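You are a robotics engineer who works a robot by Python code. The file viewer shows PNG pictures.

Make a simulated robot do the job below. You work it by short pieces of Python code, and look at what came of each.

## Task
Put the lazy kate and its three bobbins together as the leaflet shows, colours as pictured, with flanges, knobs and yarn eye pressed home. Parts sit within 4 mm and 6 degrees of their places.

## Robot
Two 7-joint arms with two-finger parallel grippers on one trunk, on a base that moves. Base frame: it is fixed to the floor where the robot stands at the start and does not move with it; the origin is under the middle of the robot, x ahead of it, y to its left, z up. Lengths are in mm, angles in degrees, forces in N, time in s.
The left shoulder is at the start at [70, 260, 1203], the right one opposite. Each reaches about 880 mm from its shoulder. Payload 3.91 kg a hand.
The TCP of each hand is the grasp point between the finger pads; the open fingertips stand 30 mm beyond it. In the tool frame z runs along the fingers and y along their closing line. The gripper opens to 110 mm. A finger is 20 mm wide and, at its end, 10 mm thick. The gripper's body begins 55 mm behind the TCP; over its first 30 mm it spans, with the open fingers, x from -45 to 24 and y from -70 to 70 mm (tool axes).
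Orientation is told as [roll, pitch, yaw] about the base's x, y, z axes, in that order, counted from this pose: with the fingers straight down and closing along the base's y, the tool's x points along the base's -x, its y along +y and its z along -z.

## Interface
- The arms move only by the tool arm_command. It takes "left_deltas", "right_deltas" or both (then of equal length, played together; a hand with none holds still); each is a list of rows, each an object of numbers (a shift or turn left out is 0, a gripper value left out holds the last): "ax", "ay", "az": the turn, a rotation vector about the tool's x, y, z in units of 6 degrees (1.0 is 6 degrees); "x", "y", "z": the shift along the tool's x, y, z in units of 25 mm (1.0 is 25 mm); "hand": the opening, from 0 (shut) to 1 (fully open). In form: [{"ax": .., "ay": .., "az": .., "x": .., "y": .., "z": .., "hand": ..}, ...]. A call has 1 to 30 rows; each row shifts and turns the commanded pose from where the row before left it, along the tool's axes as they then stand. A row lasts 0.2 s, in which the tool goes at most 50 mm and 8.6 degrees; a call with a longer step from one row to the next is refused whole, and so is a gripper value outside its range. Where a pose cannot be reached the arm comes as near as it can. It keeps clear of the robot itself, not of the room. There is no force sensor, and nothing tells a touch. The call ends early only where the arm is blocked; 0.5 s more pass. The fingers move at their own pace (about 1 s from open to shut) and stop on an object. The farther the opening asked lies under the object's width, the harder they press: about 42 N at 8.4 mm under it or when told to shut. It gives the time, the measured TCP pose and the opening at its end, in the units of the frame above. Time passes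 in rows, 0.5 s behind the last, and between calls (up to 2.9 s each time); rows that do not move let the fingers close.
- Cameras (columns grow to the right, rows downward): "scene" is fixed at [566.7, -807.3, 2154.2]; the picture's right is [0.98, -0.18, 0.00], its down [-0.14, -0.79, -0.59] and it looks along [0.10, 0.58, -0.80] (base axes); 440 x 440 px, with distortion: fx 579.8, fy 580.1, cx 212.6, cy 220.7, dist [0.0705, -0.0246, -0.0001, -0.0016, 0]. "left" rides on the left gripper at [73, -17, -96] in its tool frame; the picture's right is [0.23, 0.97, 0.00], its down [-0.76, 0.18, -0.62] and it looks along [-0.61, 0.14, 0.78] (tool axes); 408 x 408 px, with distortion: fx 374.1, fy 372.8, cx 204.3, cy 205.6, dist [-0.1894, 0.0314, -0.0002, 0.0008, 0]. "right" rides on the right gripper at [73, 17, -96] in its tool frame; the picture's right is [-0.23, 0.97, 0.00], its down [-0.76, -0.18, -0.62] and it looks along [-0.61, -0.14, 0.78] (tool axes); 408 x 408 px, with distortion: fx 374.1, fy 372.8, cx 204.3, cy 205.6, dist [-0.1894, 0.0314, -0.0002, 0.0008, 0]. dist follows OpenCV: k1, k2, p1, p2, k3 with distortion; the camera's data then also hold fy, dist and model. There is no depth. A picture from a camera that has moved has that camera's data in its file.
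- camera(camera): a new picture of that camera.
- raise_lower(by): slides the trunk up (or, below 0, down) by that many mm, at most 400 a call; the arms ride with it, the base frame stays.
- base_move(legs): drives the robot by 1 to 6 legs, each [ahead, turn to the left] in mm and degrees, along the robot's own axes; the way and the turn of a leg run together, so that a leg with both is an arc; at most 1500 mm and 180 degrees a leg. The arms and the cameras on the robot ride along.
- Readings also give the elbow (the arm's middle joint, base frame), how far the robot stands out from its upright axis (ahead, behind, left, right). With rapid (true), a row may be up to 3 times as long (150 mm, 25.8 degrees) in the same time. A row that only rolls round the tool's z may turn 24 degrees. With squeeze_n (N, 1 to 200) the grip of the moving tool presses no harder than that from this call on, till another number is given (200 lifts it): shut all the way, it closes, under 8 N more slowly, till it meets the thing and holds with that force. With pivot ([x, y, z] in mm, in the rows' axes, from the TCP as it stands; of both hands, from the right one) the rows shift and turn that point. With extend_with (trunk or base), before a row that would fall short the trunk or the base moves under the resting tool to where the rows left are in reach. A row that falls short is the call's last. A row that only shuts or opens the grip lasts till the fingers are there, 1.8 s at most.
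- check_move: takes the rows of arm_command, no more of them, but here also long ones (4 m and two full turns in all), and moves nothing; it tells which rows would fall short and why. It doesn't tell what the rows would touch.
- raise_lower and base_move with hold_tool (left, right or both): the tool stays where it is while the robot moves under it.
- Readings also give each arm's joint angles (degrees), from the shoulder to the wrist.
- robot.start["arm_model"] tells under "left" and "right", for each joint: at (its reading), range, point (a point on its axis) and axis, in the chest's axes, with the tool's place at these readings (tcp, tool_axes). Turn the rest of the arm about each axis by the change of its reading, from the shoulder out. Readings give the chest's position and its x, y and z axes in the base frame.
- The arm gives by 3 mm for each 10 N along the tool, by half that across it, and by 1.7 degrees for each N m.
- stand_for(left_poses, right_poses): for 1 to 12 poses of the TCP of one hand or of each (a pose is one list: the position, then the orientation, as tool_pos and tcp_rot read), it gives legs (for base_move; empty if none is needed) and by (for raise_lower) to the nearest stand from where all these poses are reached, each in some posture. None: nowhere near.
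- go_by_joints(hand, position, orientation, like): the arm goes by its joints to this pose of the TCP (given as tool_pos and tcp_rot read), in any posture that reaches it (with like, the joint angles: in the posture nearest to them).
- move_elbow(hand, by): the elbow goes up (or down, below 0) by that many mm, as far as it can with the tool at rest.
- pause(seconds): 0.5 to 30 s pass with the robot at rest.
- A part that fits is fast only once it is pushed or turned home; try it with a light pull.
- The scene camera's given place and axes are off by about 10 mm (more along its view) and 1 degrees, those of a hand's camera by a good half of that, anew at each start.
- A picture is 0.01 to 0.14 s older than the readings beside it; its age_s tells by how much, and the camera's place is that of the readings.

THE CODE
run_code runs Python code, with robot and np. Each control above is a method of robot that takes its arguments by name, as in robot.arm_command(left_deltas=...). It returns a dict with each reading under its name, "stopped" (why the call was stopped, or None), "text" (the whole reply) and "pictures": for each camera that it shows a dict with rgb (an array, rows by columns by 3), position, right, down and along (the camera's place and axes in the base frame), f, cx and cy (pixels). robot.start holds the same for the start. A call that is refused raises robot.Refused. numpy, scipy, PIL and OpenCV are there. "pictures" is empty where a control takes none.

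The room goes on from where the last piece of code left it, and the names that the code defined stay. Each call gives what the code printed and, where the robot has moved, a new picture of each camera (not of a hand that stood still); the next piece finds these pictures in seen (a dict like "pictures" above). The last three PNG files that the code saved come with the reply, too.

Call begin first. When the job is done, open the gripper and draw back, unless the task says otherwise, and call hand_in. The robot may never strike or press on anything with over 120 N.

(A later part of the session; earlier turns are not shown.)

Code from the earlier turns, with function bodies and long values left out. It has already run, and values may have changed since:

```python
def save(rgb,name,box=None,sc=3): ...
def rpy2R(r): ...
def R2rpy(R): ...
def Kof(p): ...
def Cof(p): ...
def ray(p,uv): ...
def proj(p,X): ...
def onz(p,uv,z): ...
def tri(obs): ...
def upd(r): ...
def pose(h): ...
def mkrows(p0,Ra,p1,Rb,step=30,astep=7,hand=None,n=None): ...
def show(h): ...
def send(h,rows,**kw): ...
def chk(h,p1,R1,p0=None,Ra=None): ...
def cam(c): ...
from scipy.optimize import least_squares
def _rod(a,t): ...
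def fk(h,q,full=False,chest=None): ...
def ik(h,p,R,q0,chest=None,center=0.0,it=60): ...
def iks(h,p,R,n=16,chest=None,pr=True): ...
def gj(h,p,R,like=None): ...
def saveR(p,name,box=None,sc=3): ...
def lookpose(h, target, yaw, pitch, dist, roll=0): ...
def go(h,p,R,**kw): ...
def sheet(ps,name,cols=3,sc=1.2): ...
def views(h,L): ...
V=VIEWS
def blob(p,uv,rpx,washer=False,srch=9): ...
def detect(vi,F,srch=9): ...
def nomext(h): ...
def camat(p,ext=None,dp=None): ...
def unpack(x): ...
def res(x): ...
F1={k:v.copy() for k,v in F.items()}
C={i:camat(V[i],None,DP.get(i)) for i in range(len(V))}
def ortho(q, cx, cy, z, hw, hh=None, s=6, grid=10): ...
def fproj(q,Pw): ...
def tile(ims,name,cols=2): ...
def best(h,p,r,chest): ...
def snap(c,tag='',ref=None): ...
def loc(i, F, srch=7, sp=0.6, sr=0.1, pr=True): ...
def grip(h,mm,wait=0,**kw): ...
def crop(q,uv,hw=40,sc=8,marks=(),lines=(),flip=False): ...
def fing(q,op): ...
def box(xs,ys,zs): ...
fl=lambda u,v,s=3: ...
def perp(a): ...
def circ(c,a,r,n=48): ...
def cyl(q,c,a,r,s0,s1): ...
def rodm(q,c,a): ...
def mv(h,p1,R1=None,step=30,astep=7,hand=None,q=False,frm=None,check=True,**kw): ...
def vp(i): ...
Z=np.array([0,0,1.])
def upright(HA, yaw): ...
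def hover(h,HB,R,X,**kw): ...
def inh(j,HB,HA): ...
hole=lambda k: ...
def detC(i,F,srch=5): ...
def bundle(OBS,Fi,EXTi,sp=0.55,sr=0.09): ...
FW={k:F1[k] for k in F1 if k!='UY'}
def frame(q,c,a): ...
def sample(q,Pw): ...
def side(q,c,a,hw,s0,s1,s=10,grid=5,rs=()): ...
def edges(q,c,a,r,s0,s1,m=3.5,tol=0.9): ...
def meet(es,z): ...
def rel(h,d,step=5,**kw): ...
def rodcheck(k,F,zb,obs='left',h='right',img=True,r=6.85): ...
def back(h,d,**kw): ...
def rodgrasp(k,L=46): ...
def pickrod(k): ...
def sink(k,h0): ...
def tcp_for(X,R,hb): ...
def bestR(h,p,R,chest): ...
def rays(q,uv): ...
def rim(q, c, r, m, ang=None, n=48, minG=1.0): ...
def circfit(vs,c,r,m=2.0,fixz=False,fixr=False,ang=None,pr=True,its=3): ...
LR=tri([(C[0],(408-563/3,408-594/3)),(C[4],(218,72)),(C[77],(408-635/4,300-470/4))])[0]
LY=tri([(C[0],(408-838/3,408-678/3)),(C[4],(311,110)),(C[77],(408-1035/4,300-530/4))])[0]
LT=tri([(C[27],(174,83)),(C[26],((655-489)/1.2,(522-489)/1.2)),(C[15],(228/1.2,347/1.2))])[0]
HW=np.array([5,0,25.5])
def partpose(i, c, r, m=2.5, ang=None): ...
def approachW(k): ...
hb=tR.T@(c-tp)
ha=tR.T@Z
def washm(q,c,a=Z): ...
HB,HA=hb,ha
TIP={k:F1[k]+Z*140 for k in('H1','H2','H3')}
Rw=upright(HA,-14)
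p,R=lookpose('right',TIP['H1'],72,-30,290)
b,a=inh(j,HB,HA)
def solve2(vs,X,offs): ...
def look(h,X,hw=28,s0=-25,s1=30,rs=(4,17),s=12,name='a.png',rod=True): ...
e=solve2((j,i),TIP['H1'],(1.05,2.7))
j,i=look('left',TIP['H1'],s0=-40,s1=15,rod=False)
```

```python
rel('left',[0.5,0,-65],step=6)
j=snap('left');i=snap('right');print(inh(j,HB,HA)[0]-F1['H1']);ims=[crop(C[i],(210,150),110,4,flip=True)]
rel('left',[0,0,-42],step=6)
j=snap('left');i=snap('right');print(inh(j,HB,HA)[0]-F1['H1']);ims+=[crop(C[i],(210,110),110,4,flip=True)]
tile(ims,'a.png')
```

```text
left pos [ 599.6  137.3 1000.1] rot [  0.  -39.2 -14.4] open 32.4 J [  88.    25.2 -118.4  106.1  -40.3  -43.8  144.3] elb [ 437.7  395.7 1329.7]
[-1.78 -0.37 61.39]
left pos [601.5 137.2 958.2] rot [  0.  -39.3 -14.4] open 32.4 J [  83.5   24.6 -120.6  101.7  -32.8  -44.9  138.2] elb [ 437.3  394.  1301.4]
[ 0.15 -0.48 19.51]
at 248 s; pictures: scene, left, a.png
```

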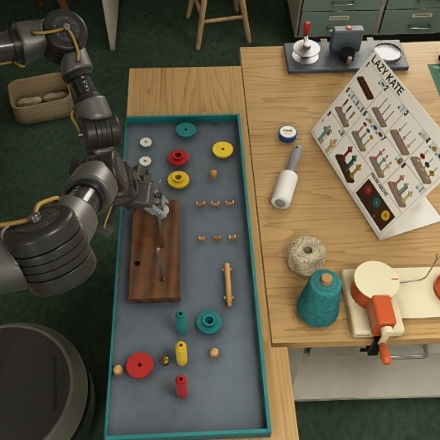

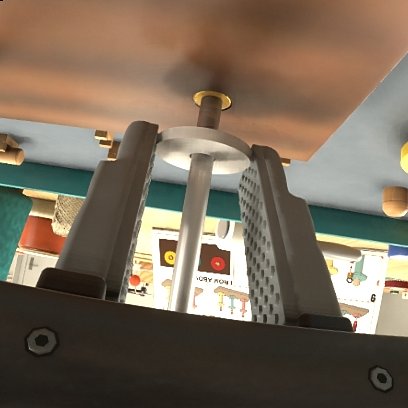

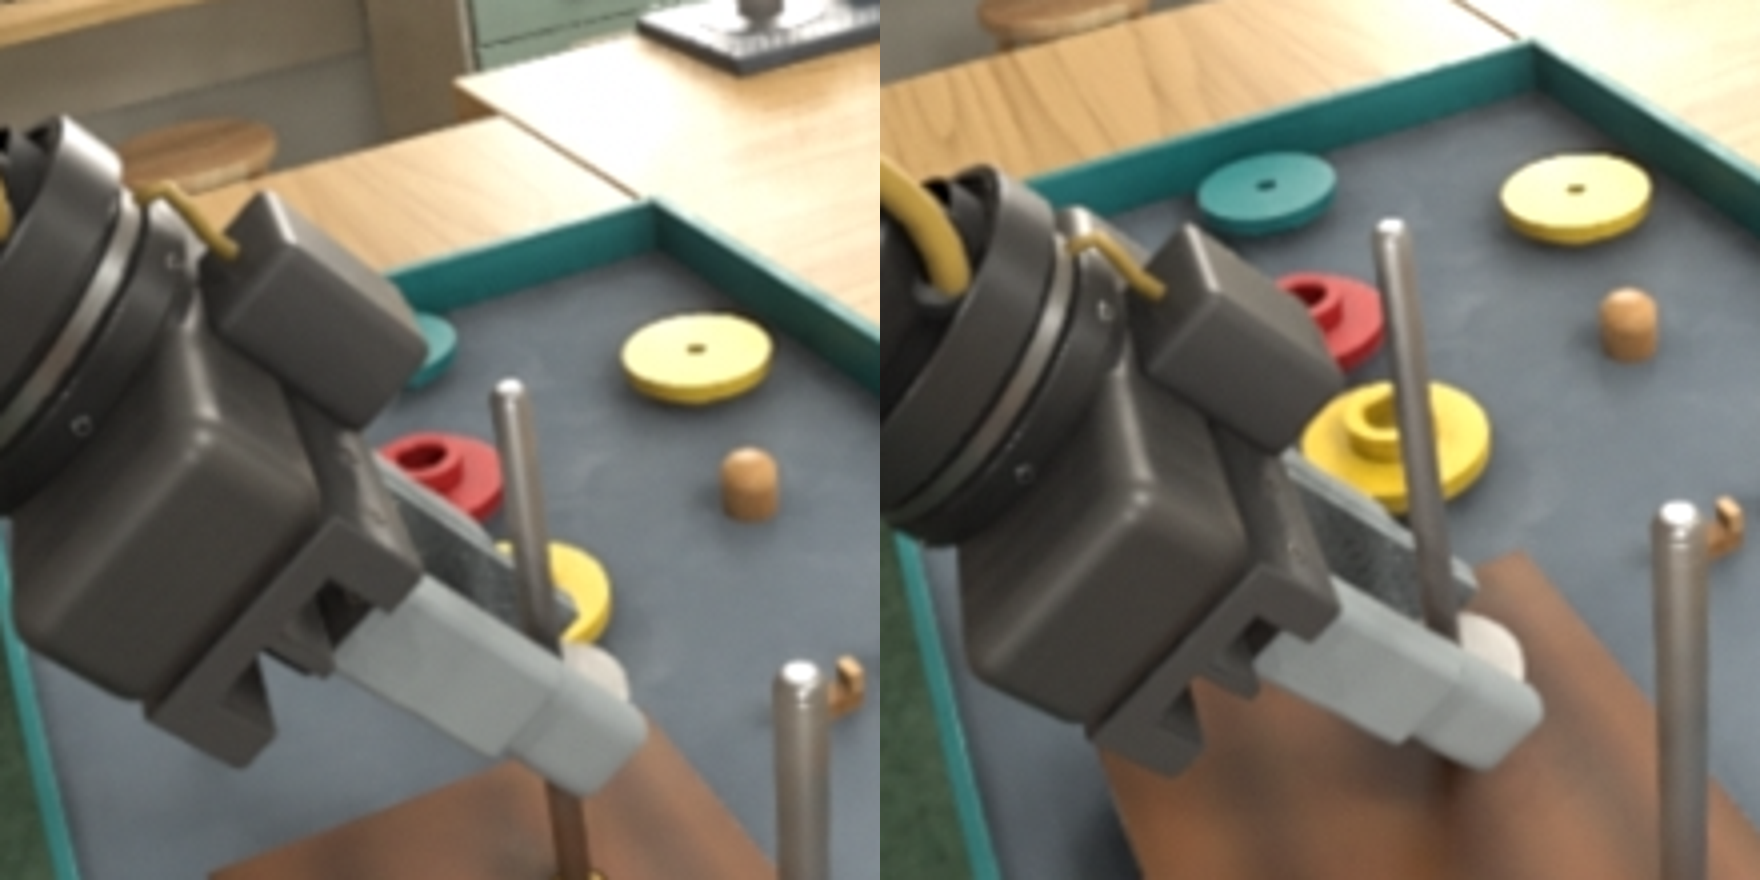

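```python
rel('left',[0,0,-10.5],step=3)
grip('left',52);rel('left',[-10,2.5,25],step=12)
j=snap('left');crop(C[j],fproj(C[j],F1['H1']),70,5,lines=washm(C[j],F1['H1']+Z*2),flip=True).save('b.png')
back('left',70)
mv('left',[540,330,1010],rpy2R([0,-40,-14]))
def pickW(k):
    global Rw
    Rw=rpy2R([0,-40,-14]);c=F1[k]-Z*2
    hover('left',HW,Rw,c+Z*60,hand=52/110)
    hover('left',HW,Rw,c+Z*12,step=12)
    i=snap('left');loc(i,FW);hover('left',HW,Rw,c-Z*0.3,frm=vp(i),step=4)
    for it in range(3):
        i=snap('left');loc(i,FW,pr=False);e=inh(i,HW,Z)[0]-c;print('off',e)
        if np.abs(e+[0,0,.3]).max()<0.7:break
        rel('left',-0.8*(e+[0,0,.3]))
    tp,tR=vp(i);hb=tR.T@(c+Z*0.6-tp);ha=tR.T@Z;hb[1]=0
    grip('left',0,squeeze_n=25);rel('left',[0,0,30],step=6);FW.pop(k)
    i=snap('left');b,a=inh(i,hb,ha);crop(C[i],fproj(C[i],b),70,5,lines=washm(C[i],b,a),flip=True).save('c.png')
    return hb,ha
HB,HA=pickW('W2')
```

```text
left pos [599.1 136.3 948.5] rot [  0.  -39.3 -14.4] open 32.4 J [  82.3   24.4 -120.9  100.7  -31.1  -45.2  136.7] elb [ 433.6  393.2 1290.6]
left opening 51.6
left pos [589.8 139.  974.4] rot [  0.  -39.3 -14.4] open 51.6 J [  84.6   25.6 -119.6  105.4  -36.   -46.4  140.8] elb [ 435.4  399.1 1312.1]
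left pos [ 547.3  149.9 1028.5] rot [  0.  -39.3 -14.4] open 51.6 J [  90.4   27.6 -117.6  119.2  -50.4  -49.9  156.2] elb [ 431.2  412.7 1349.4]
left pos [ 539.2  330.8 1007.9] rot [  0.3 -40.  -14.1] open 51.6 J [  84.    61.  -117.9  118.7  -22.3  -39.1  110.4] elb [ 288.9  574.1 1326.9]
left pos [573.2 352.7 980.9] rot [ -0.6 -40.1 -13.7] open 51.6 J [  80.5   59.2 -117.   108.3  -17.4  -31.6  105.4] elb [ 294.8  569.1 1311.3]
left pos [572.3 350.4 933.4] rot [  0.2 -40.  -14.1] open 51.6 J [  73.4   56.1 -117.1  102.5   -9.9  -31.5  100.8] elb [ 304.6  559.  1283.6]
view 93 corr [ 0.45  0.27 -0.68 -0.02  0.04 -0.07] {'W2': [-0.1, -0.0], 'UT': [0.1, 0.1]}
left pos [575.1 351.9 920.2] rot [  0.2 -40.  -14. ] open 51.6 J [  71.7   55.3 -117.1  100.5   -8.   -30.8   99.8] elb [ 305.3  555.  1274.4]
off [ 1.06  0.21 -0.68]
left pos [575.1 351.9 920.3] rot [  0.2 -40.  -14.1] open 51.6 J [  71.7   55.3 -117.1  100.5   -8.1  -30.8   99.7] elb [ 305.3  555.  1274.4]
off [ 1.04  0.16 -0.63]
left pos [574.3 352.7 920.2] rot [  0.2 -40.  -14.1] open 51.6 J [  71.7   55.5 -117.1  100.7   -8.1  -30.9   99.7] elb [ 304.8  556.9 1274.9]
off [0.42 0.66 0.08]
left opening 32.9
left pos [573.4 352.  950.7] rot [  0.2 -39.9 -14. ] open 32.9 J [  74.8   57.7 -115.3  104.8  -13.3  -32.   101.8] elb [ 294.7  566.1 1289.2]
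at 262 s; pictures: scene, left, b.png, c.png
```

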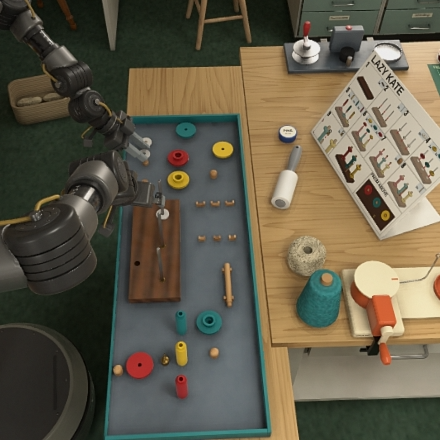

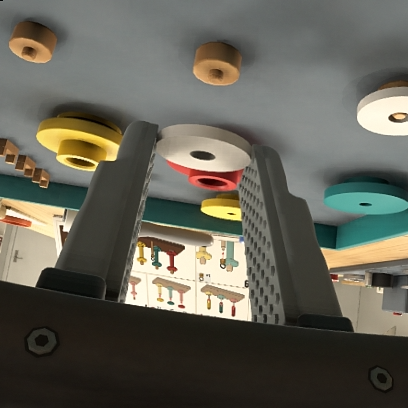

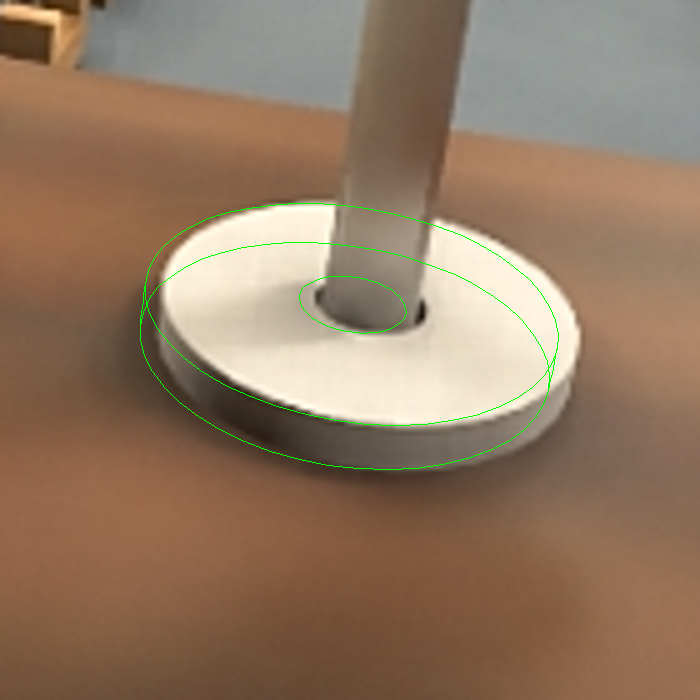

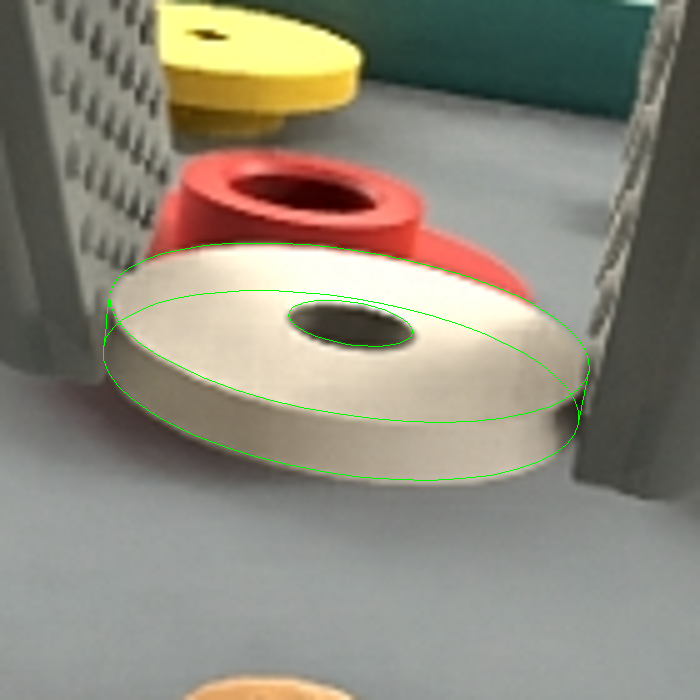

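```python
def observer(k,yaw=72,pitch=-30,dist=290,dz=0):
    p,R=lookpose('right',TIP[k]+Z*dz,yaw,pitch,dist);mv('right',p,R,hand=1)
Rw=upright(HA,-16)
observer('H2')
hover('left',HB,Rw,[570,260,1100])
print(chk('left',TIP['H2']+Z*40-Rw@HB,Rw))
hover('left',HB,Rw,TIP['H2']+Z*40)
hover('left',HB,Rw,TIP['H2']+Z*12,step=8)
j,i=look('left',TIP['H2'])
```

```text
right pos [ 535.4  -90.  1151.2] rot [  0.1 -29.9  71.9] open 109.9 J [ 113.8   27.6 -122.1  112.8  -33.7    5.2  104.5] elb [ 407.2 -412.9 1478.8]
left pos [ 559.   264.8 1122. ] rot [ -0.2 -40.  -15.9] open 32.9 J [ 101.8   51.4 -109.8  126.5  -52.9  -33.2  140.4] elb [ 337.2  541.6 1386.6]
every row is in reach
left pos [ 587.5   38.6 1116.9] rot [  0.2 -40.1 -16.1] open 32.9 J [ 100.4   11.2 -108.3  109.3  -64.8  -35.2  169.3] elb [ 454.8  301.6 1406.4]
left pos [ 588.6   40.2 1090.1] rot [  0.4 -40.1 -16.2] open 32.9 J [  97.1   11.3 -109.4  107.8  -62.5  -38.2  166.7] elb [ 456.3  303.4 1388.8]
by pose [ 0.23  1.49 11.61] tilt [-0.14 -0.12] as offsets [-1.51, -0.48]
rod offs [(-0.38, 8.1), (-3.55, 7.2)]
at 268 s; pictures: scene, right, left, a.png
```

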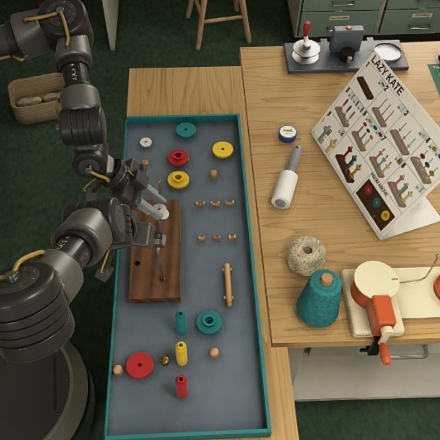

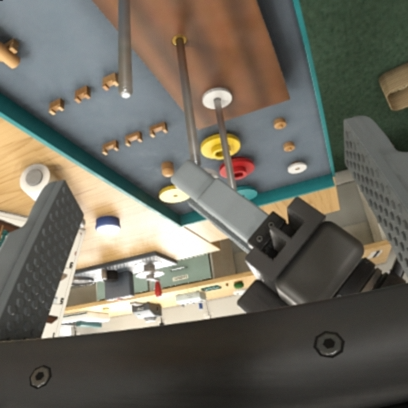

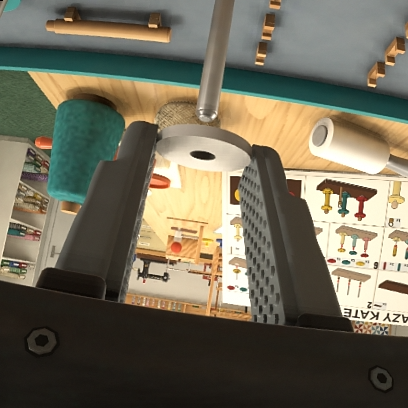

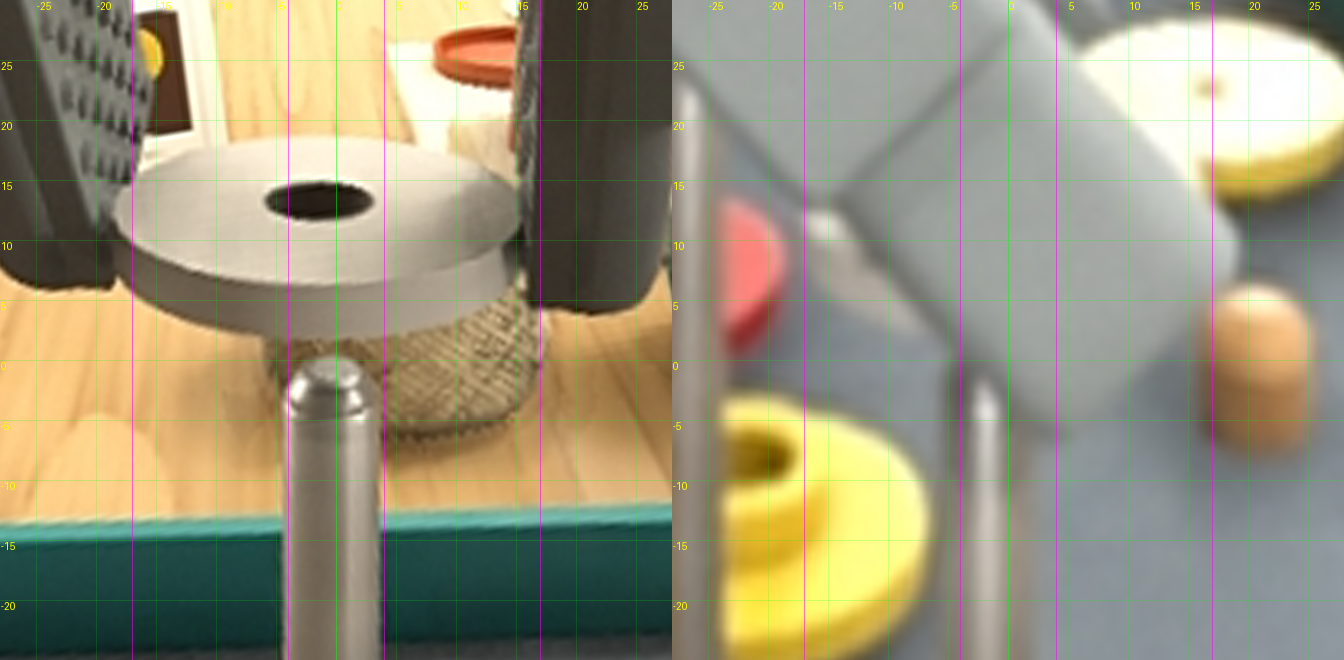

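```python
e=solve2((j,i),TIP['H2'],(-1.07,1.25));print(e)
rel('left',[-e[0]*.9,-e[1]*.9,-5],step=3)
rel('left',[0,0,-18],step=2)
j,i=look('left',TIP['H2'],s0=-40,s1=15,rod=False)
```

```text
[1.8  0.76]
left pos [ 588.2   39.1 1084.7] rot [  0.4 -40.  -16.3] open 32.9 J [  96.4   11.  -109.6  107.7  -62.4  -38.9  166.8] elb [ 462.8  300.6 1383.1]
left pos [ 587.4   38.3 1066.5] rot [  0.3 -40.  -16.2] open 32.9 J [  94.2   11.2 -110.4  106.7  -60.7  -40.8  164.9] elb [ 460.4  304.4 1371. ]
by pose [ -1.02  -0.44 -12.01] tilt [-0.02 -0.08] as offsets [0.6, -0.7]
at 271 s; pictures: scene, left, a.png
```

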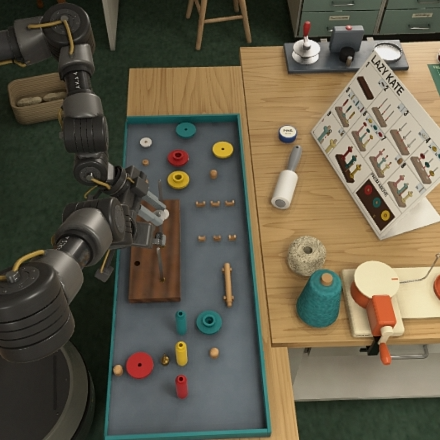

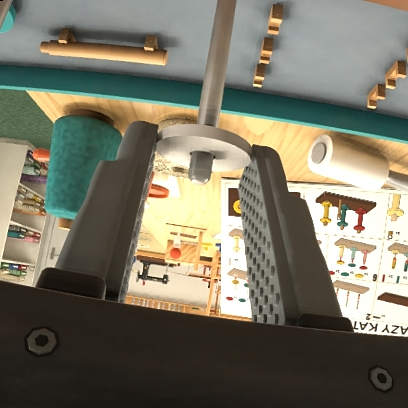

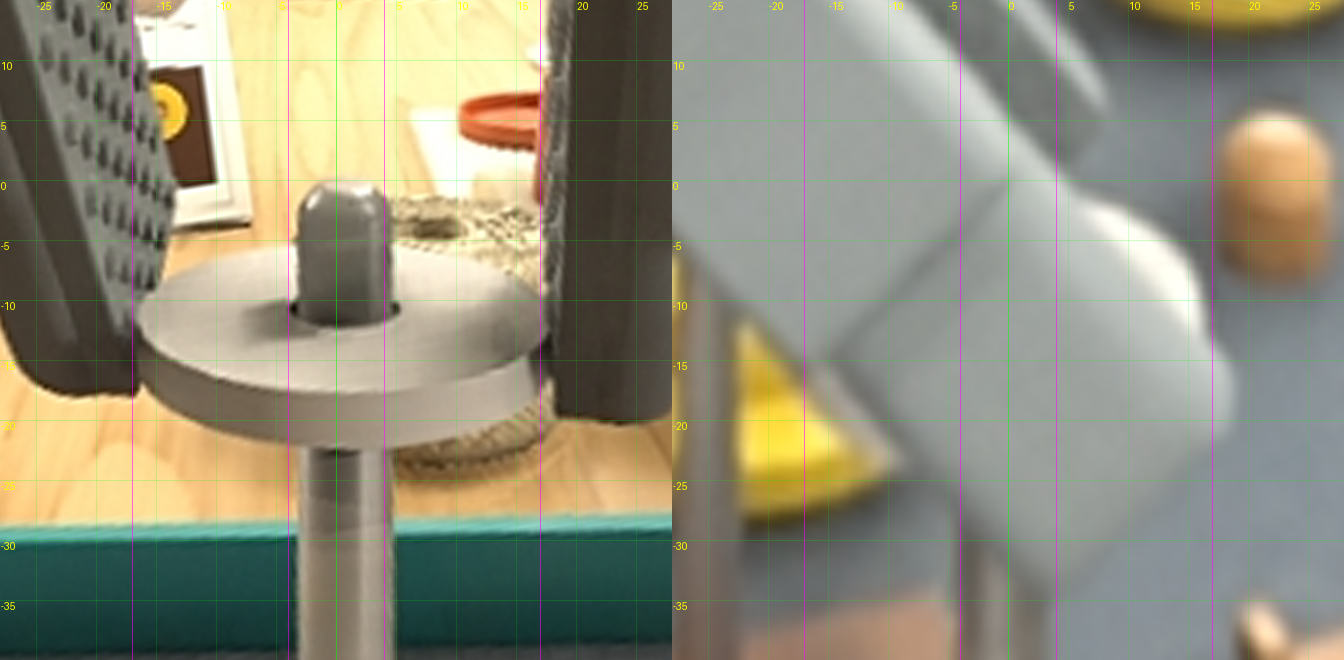

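```python
def slide(h,k,hb,zc):
    # carry the threaded part down the rod until its point hb is zc above the base
    for zt in (75,zc+12,zc):
        p0,Ra=pose(h);b=p0+Ra@hb-F1[k]
        if b[2]>zt+1: rel(h,[-0.3*b[0],-0.3*b[1],zt-b[2]],step=7 if zt>zc else 3)
    p0,Ra=pose(h);print('at',p0+Ra@hb-F1[k])
def leave(h,op):
    grip(h,op);p0,Ra=pose(h);d=-Ra[:,2].copy();d[2]=0;d/=np.linalg.norm(d);rel(h,d*10+Z*25,step=12)
    j=snap(h);back(h,70);return j
slide('left','H2',HB,9)
j=leave('left',52);crop(C[j],fproj(C[j],F1['H2']),70,5,lines=washm(C[j],F1['H2']+Z*2),flip=True).save('b.png')
mv('left',[540,200,1090],rpy2R([0,-40,-16]))
mv('left',[560,400,1020],rpy2R([0,-40,-14]))
HB,HA=pickW('W1')
```

```text
left pos [ 587.8   39.  1014.9] rot [  0.3 -40.  -16.2] open 32.9 J [  88.5   10.9 -113.7  102.6  -53.4  -44.9  158.5] elb [ 460.6  305.6 1328.1]
left pos [588.1  39.6 959.2] rot [  0.4 -39.9 -16.1] open 32.9 J [  81.    11.5 -115.    97.   -44.3  -48.2  148.1] elb [ 455.1  304.7 1281.5]
left pos [589.2  40.  947.9] rot [  0.5 -39.9 -16.2] open 32.9 J [  79.9   11.4 -115.7   95.6  -42.   -48.3  146.1] elb [ 451.3  309.3 1274.7]
at [0.77 1.35 9.37]
left opening 52.0
left pos [580.1  43.2 972.1] rot [  0.5 -40.  -16.4] open 52.0 J [  81.5   12.5 -112.8  100.2  -48.6  -49.4  150.8] elb [ 454.1  312.9 1288. ]
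left pos [ 535.8   53.8 1027.1] rot [  0.3 -40.  -16.2] open 52.0 J [  87.4   12.1 -109.9  114.5  -67.6  -50.5  172.6] elb [ 459.6  311.4 1326.8]
left pos [ 539.2  200.5 1089.3] rot [  0.4 -40.  -16.3] open 52.0 J [  94.    39.9 -107.2  128.3  -60.2  -43.9  153.8] elb [ 392.1  479.7 1365.1]
left pos [ 559.5  401.  1019.2] rot [  0.  -39.6 -14. ] open 52.0 J [  79.5   69.2 -105.4  111.8  -28.   -26.6  102.8] elb [ 243.1  604.9 1319.2]
left pos [583.4 423.1 981.4] rot [ -0.7 -40.2 -13.6] open 52.0 J [  74.3   66.6 -105.7  101.1  -20.5  -20.4   96.9] elb [ 253.4  593.9 1299. ]
left pos [585.6 428.2 931.3] rot [  0. -40. -14.] open 52.0 J [  69.7   63.2 -109.    95.3  -12.4  -19.5   94.1] elb [ 264.5  583.8 1279.6]
view 103 corr [-0.13 -0.88  0.43 -0.   -0.04  0.02] {'W1': [0.1, 0.0], 'UT': [-0.0, -0.1]}
left pos [583.9 426.5 920. ] rot [  0.1 -40.2 -14.1] open 52.0 J [  68.    62.4 -109.1   94.3  -10.7  -19.5   93.4] elb [ 266.2  578.7 1268.9]
off [ 0.43 -0.16 -0.18]
left opening 32.6
left pos [582.9 425.3 950.8] rot [  0.5 -40.1 -14.5] open 32.5 J [  71.    64.6 -107.3   98.3  -15.6  -21.    94.6] elb [ 260.9  590.1 1282.7]
at 290 s; pictures: scene, left, b.png, c.png
```

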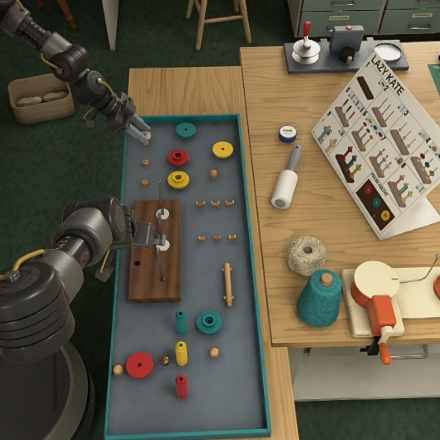

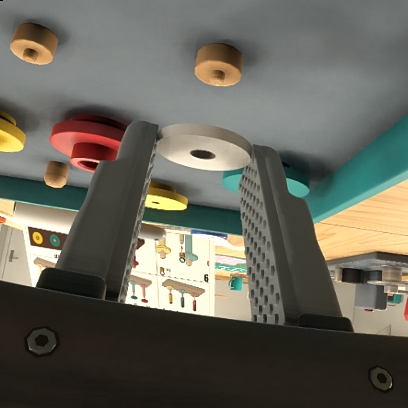

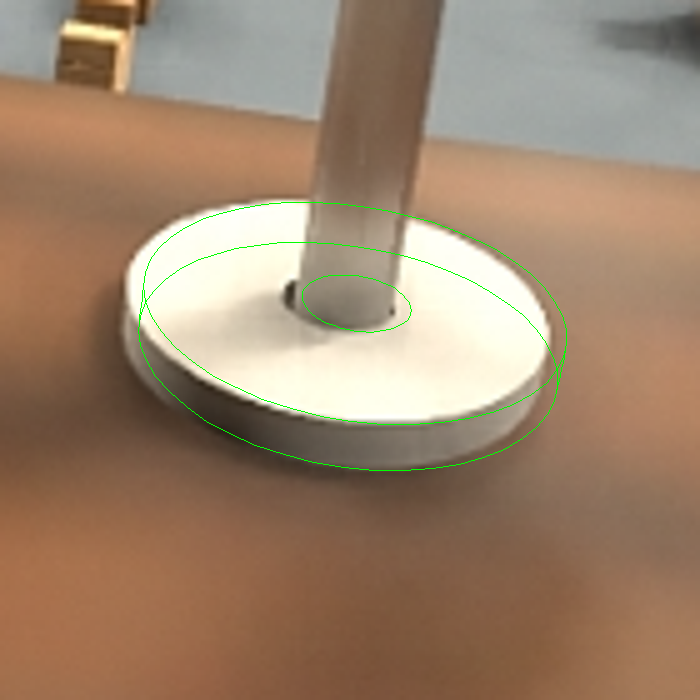

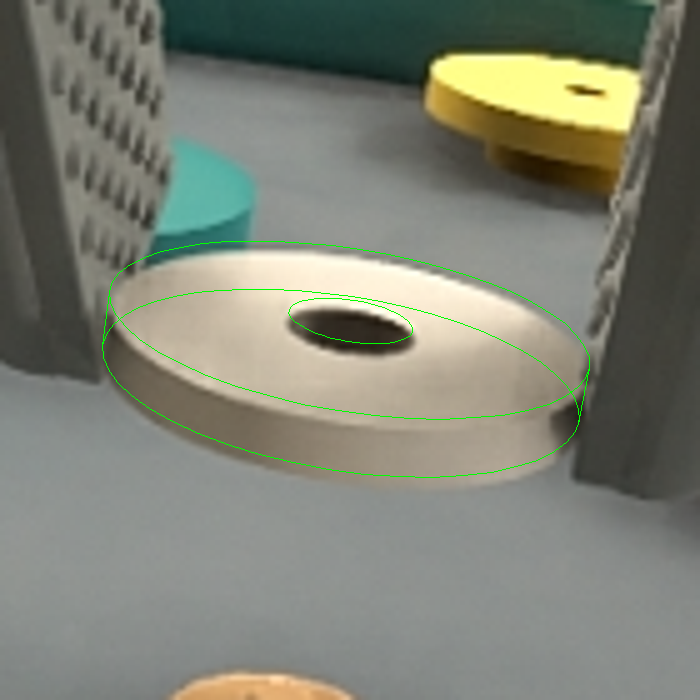

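```python
HB=HB-HA*0.6
Rw=upright(HA,-26)
observer('H3',yaw=66)
hover('left',HB,Rw,[570,260,1100])
print(chk('left',TIP['H3']+Z*40-Rw@HB,Rw))
hover('left',HB,Rw,TIP['H3']+Z*40)
print(chk('left',F1['H3']+Z*9-Rw@HB,Rw))
hover('left',HB,Rw,TIP['H3']+Z*12,step=8)
j,i=look('left',TIP['H3'])
```

```text
right pos [ 509.2 -182.9 1150.9] rot [ -0.4 -30.1  66.4] open 109.9 J [ 116.7   42.7 -124.7  122.6  -36.8    2.   101.9] elb [ 352.7 -499.4 1468.5]
left pos [ 560.1  267.9 1122.8] rot [ -0.2 -40.4 -25.7] open 32.5 J [  96.9   56.9 -104.2  124.2  -47.8  -26.2  122.7] elb [ 314.8  563.8 1370.2]
every row is in reach
left pos [ 576.5  -58.7 1117.2] rot [  0.3 -40.2 -26. ] open 32.5 J [  96.1    1.9 -102.3  100.4  -63.6  -34.3  158.7] elb [ 462.2  241.2 1387.2]
every row is in reach
left pos [ 575.3  -57.8 1091.1] rot [  0.2 -40.1 -26. ] open 32.5 J [  93.     1.8 -103.7   99.3  -61.4  -37.   156.6] elb [ 463.5  238.9 1364.5]
by pose [-1.35  0.8  12.27] tilt [ 0.05 -0.12] as offsets [-0.29, -1.56]
rod offs [(-0.8, 8.1), (0.5, 7.2)]
at 297 s; pictures: scene, right, left, a.png
```

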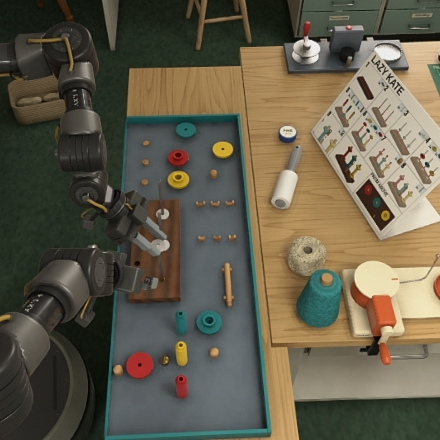

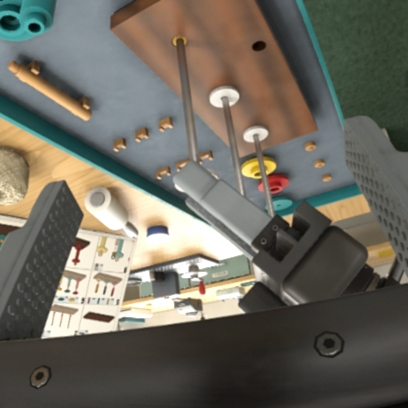

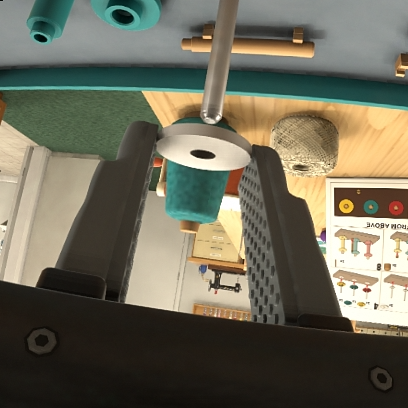

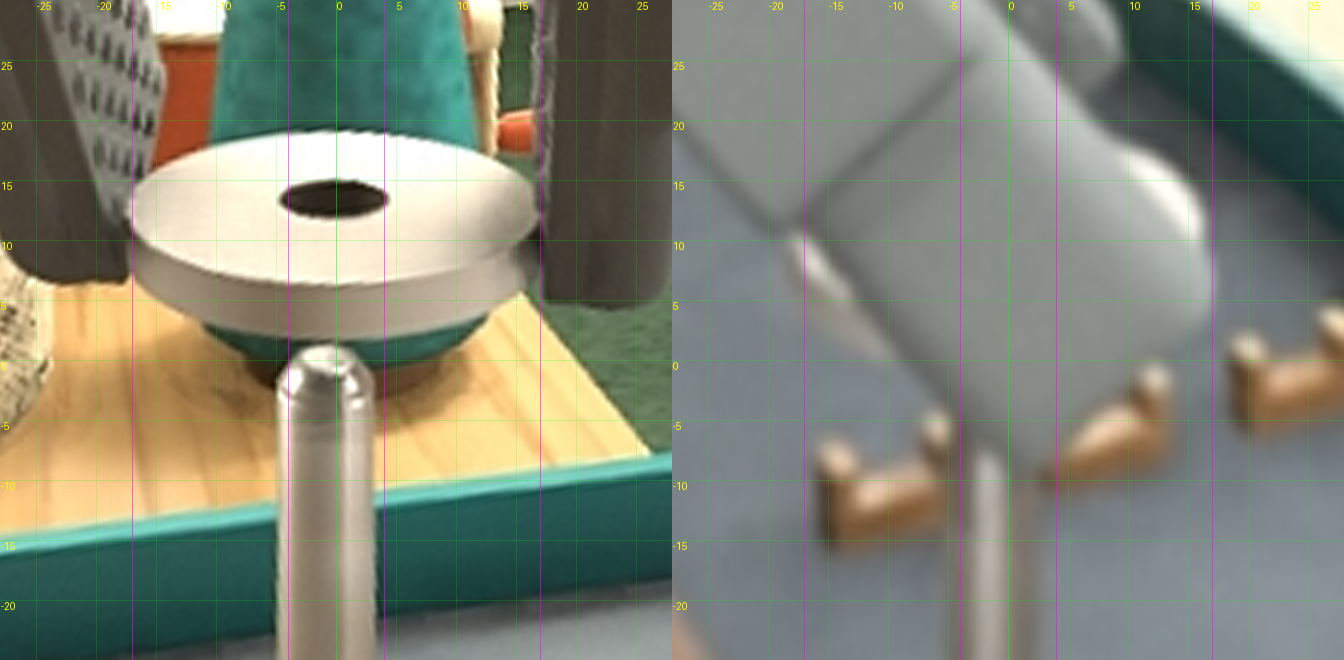

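```python
e=solve2((j,i),TIP['H3'],(0.65,0.25));print(e)
rel('left',[-e[0]*.9,-e[1]*.9,-5],step=3)
rel('left',[0,0,-18],step=2)
j,i=look('left',TIP['H3'],s0=-40,s1=15,rod=False,s=7)
```

```text
[-0.13 -0.64]
left pos [ 576.1  -58.7 1084.9] rot [  0.2 -40.3 -26. ] open 32.5 J [  92.5    1.9 -104.    99.   -60.8  -37.4  155.9] elb [ 460.7  242.2 1363.8]
left pos [ 575.5  -57.5 1069. ] rot [  0.2 -39.7 -26.3] open 32.5 J [  90.6    2.1 -105.    97.9  -58.5  -38.1  153.3] elb [ 463.5  244.1 1350.5]
by pose [-1.32  1.11 -9.92] tilt [ 0.41 -0.29] as offsets [-0.59, -1.71]
at 301 s; pictures: scene, left, a.png
```

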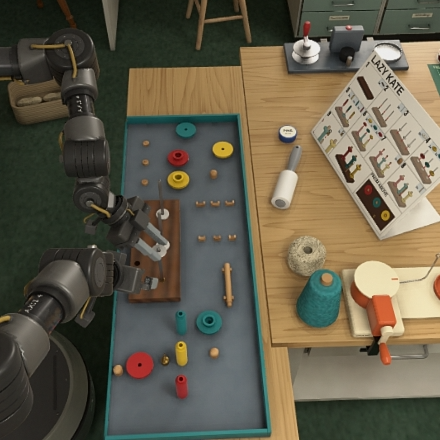

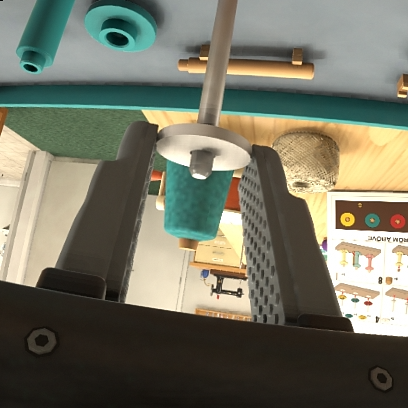

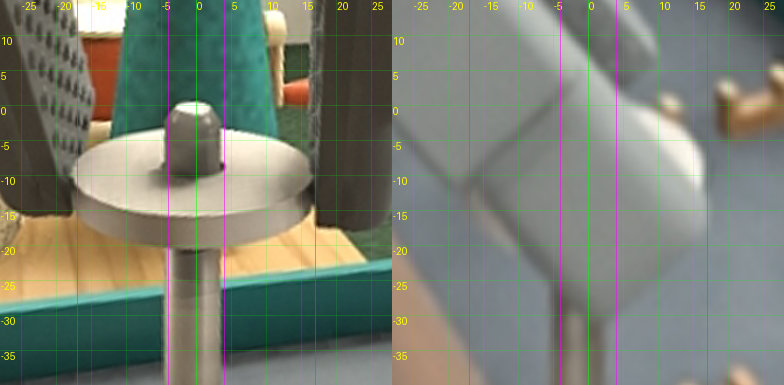

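```python
slide('left','H3',HB,9)
j=leave('left',52);crop(C[j],fproj(C[j],F1['H3']),70,5,lines=washm(C[j],F1['H3']+Z*2),flip=True).save('b.png')
mv('left',[540,100,1100],rpy2R([0,-40,-24]))
mv('left',[590,330,1040],rpy2R([0,-40,-14]))
LF={}
for k,X,vs in(('R',LR,[0,1,2,3,4,5,6,8,9]),('Y',LY,[0,1,3,4,5,6,8,9]),('T',LT,[15,16,25,27,29])):
    d=circfit(vs,np.r_[X[:2],902],30,m=2,ang=(-90,90));h=circfit(vs,np.r_[X[:2],912],15,m=1.5);b=circfit(vs,np.r_[X[:2],912],9.3,m=1.2);LF[k]=np.r_[(d[:2]+h[:2])/2,h[2]]
print(LF)
```

```text
left pos [ 575.3  -59.9 1015.9] rot [  0.3 -39.7 -26.3] open 32.5 J [  85.1    1.6 -109.7   93.8  -50.   -41.5  147. ] elb [ 462.8  244.1 1313.6]
left pos [577.8 -59.1 958. ] rot [  0.3 -39.7 -26.3] open 32.5 J [  79.7    1.  -114.1   88.3  -40.7  -42.9  139.6] elb [ 454.8  238.5 1272.1]
left pos [577.7 -57.7 948.5] rot [  0.  -39.7 -26.2] open 32.5 J [  79.3    0.7 -115.7   87.5  -38.6  -42.8  139.1] elb [ 454.4  234.9 1271.1]
at [0.85 0.85 9.58]
left opening 51.6
left pos [567.8 -53.7 973.4] rot [  0.1 -39.6 -26.2] open 51.6 J [  81.1    2.  -112.7   92.4  -44.4  -44.2  143. ] elb [ 460.2  245.5 1284.8]
left pos [ 528.6  -35.2 1025.5] rot [  0.1 -39.6 -26.2] open 51.6 J [  86.5    3.6 -108.5  107.1  -60.4  -46.9  160.3] elb [ 460.8  253.2 1317.6]
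left pos [ 538.   100.3 1099.6] rot [ -0.2 -40.3 -23.6] open 51.6 J [  95.5   25.3 -106.1  124.7  -62.2  -42.1  158.9] elb [ 437.8  396.1 1378.6]
left pos [ 590.7  332.3 1040.3] rot [  0.  -40.1 -14.4] open 51.6 J [  82.9   59.  -104.7  111.9  -34.6  -32.2  113. ] elb [ 300.2  571.7 1323.1]
circle [681.55 344.32 902.84  29.78] n 425 med res 0.18
circle [681.33 344.28 912.49  15.04] n 415 med res 0.1
circle [681.43 344.27 911.36   9.34] n 405 med res 0.15
circle [670.84 261.88 902.74  30.04] n 386 med res 0.18
circle [670.74 261.9  912.45  15.15] n 345 med res 0.11
circle [670.81 261.83 911.35   9.23] n 382 med res 0.19
circle [ 683.28 -187.56  901.71   30.09] n 226 med res 0.25
circle [ 682.98 -187.58  912.17   15.04] n 215 med res 0.19
circle [ 683.14 -187.73  911.32    9.27] n 233 med res 0.23
{'R': array([681.44, 344.3 , 912.49]), 'Y': array([670.79, 261.89, 912.45]), 'T': array([ 683.13, -187.57,  912.17])}
at 314 s; pictures: scene, left, b.png
```

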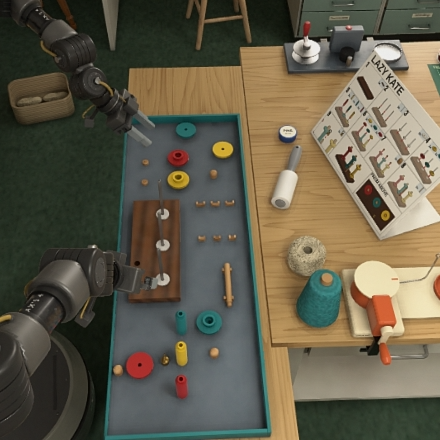

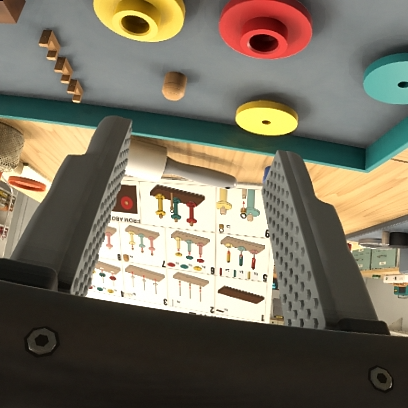

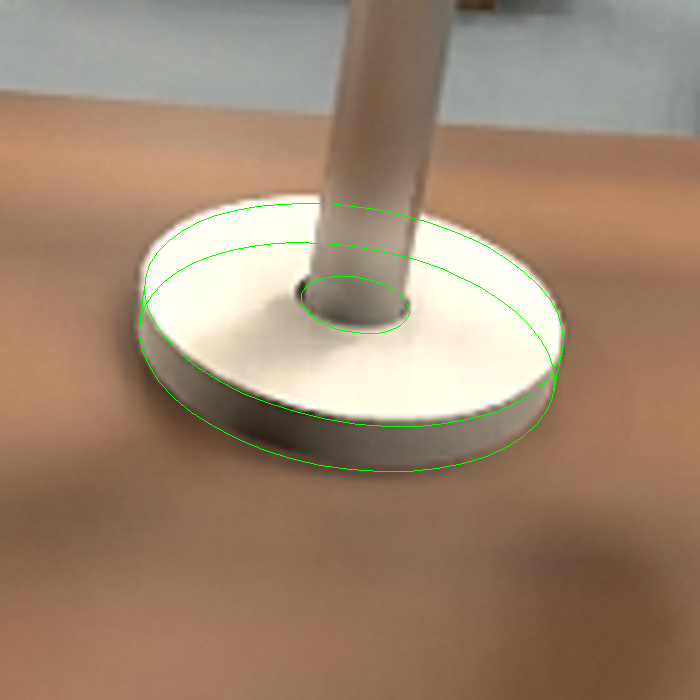

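```python
def locc(i,circs,F=None,sp=0.6,sr=0.1,m=2.5,pr=True):
    p=V[i];Xs=[];Us=[]
    for X,r in circs:
        c=circfit([i],X,r,m=m,fixz=True,fixr=True,pr=False,its=4)[:3];Xs.append(X);Us.append(fproj(C[i],c))
    if F:
        for k,u in detC(i,F,5).items():Xs.append(F[k]);Us.append(u)
    X=np.array(Xs);Uu=np.array(Us)
    f=lambda d:np.r_[((fproj(camat(p,None,d),X)-Uu)/0.3).ravel(),d/[sp,sp,sp,sr,sr,sr]]
    s=least_squares(f,np.zeros(6),loss='soft_l1');C[i]=camat(p,None,s.x)
    if pr:print('view',i,'corr',s.x[:3])
def lfm(q,c,a=Z): return cyl(q,c,a,15,-9.8,0)+cyl(q,c,a,30,-17,-9.8)+cyl(q,c,a,21,-25.6,-22)
HF=np.array([3.5,0,24.2])
def pick(h,c,R,hb,op,circs,model,sq=25,high=55,lift=35,zpre=14):
    hover(h,hb,R,c+Z*high,hand=op/110)
    hover(h,hb,R,c+Z*zpre,step=12)
    i=snap(h);locc(i,circs);hover(h,hb,R,c+Z*0.5,frm=vp(i),step=4)
    for it in range(3):
        i=snap(h);locc(i,circs,pr=False);e=inh(i,hb,Z)[0]-c-Z*0.3;print('off',e)
        if np.abs(e).max()<0.7 or it==2:break
        rel(h,-0.9*e)
    tp,tR=vp(i);b=tR.T@(c+Z*0.3-tp);a=tR.T@Z;b[1]=0;a[1]=0;a/=np.linalg.norm(a)
    im0=crop(C[i],fproj(C[i],c),95,4,lines=model(C[i],c),flip=True)
    grip(h,0,squeeze_n=sq);rel(h,[0,0,lift],step=7)
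    i=snap(h);bb,aa=inh(i,b,a);tile([im0,crop(C[i],fproj(C[i],bb),95,4,lines=model(C[i],bb,aa),flip=True)],'c.png');print(b,a)
    return b,a
Rw=rpy2R([0,-40,-14])
HB,HA=pick('left',LF['R'],Rw,HF,48,[(LF['R'],15)],lfm)
```

```text
left pos [668.8 345.4 988.8] rot [ -0.1 -40.  -13.9] open 47.9 J [  78.    50.1 -105.5   89.7  -26.3  -21.8  104.9] elb [ 343.9  529.7 1295.9]
left pos [669.8 347.8 946.6] rot [ -0.1 -40.  -13.9] open 47.9 J [  72.7   48.1 -105.6   84.7  -20.8  -20.9  101.4] elb [ 344.8  520.8 1269.7]
Traceback (most recent call last):
  File "code62", line 17, in pick
    i=snap(h);locc(i,circs);hover(h,hb,R,c+Z*0.5,frm=vp(i),step=4)
              ~~~~^^^^^^^^^
  File "code62", line 5, in locc
    c=circfit([i],X,r,m=m,fixz=True,fixr=True,pr=False,its=4)[:3];Xs.append(X);Us.append(fproj(C[i],c))
      ~~~~~~~^^^^^^^^^^^^^^^^^^^^^^^^^^^^^^^^^^^^^^^^^^^^^^^^
  File "code48", line 23, in circfit
    s=least_squares(f,x,loss='soft_l1',f_scale=0.15);x=s.x
  File "code48", line 22, in f
    return np.r_[np.concatenate(R),(y[2]-x0[2])*(100 if fixz else .01),(y[3]-x0[3])*(100 if fixr else .01)]
                 ~~~~~~~~~~~~~~^^^
ValueError: need at least one array to concatenate
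at 317 s; pictures: scene, left
```

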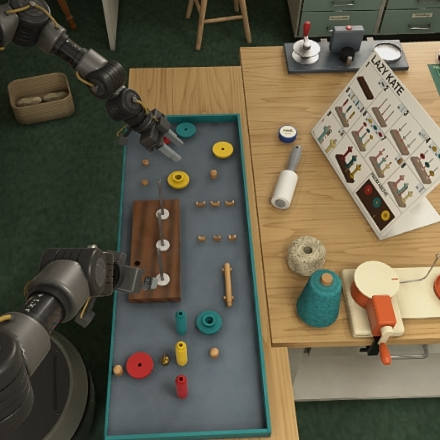

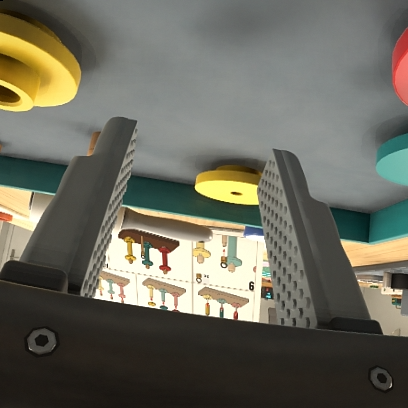

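```python
sc0=seen['scene'];l0=seen['left']
save(sc0['rgb'],'a.png',(120,100,250,210),7)
rel('left',[-20,0,90],step=20)
mv('left',[590,370,1070],rpy2R([0,-15,-14]))
i=snap('left');loc(i,FW);saveR(V[i],'b.png',(0,0,408,310),3)
saveR(V[i-1],'c.png',(0,0,408,310),3)
```

```text
left pos [ 649.2  348.  1036.9] rot [  0.  -40.  -13.9] open 47.9 J [  81.6   54.5 -102.    98.2  -34.   -24.3  108.3] elb [ 325.2  550.2 1320.1]
left pos [ 590.3  369.6 1070. ] rot [  0.2 -14.9 -14.1] open 47.9 J [  93.    50.7 -101.8   96.4  -67.6   -7.1  120.8] elb [ 349.2  533.9 1368.7]
view 112 corr [ 0.59 -0.13  0.44  0.   -0.07 -0.03] {'UT': [0.0, -0.1]}
at 320 s; pictures: scene, left, a.png, b.png, c.png
```

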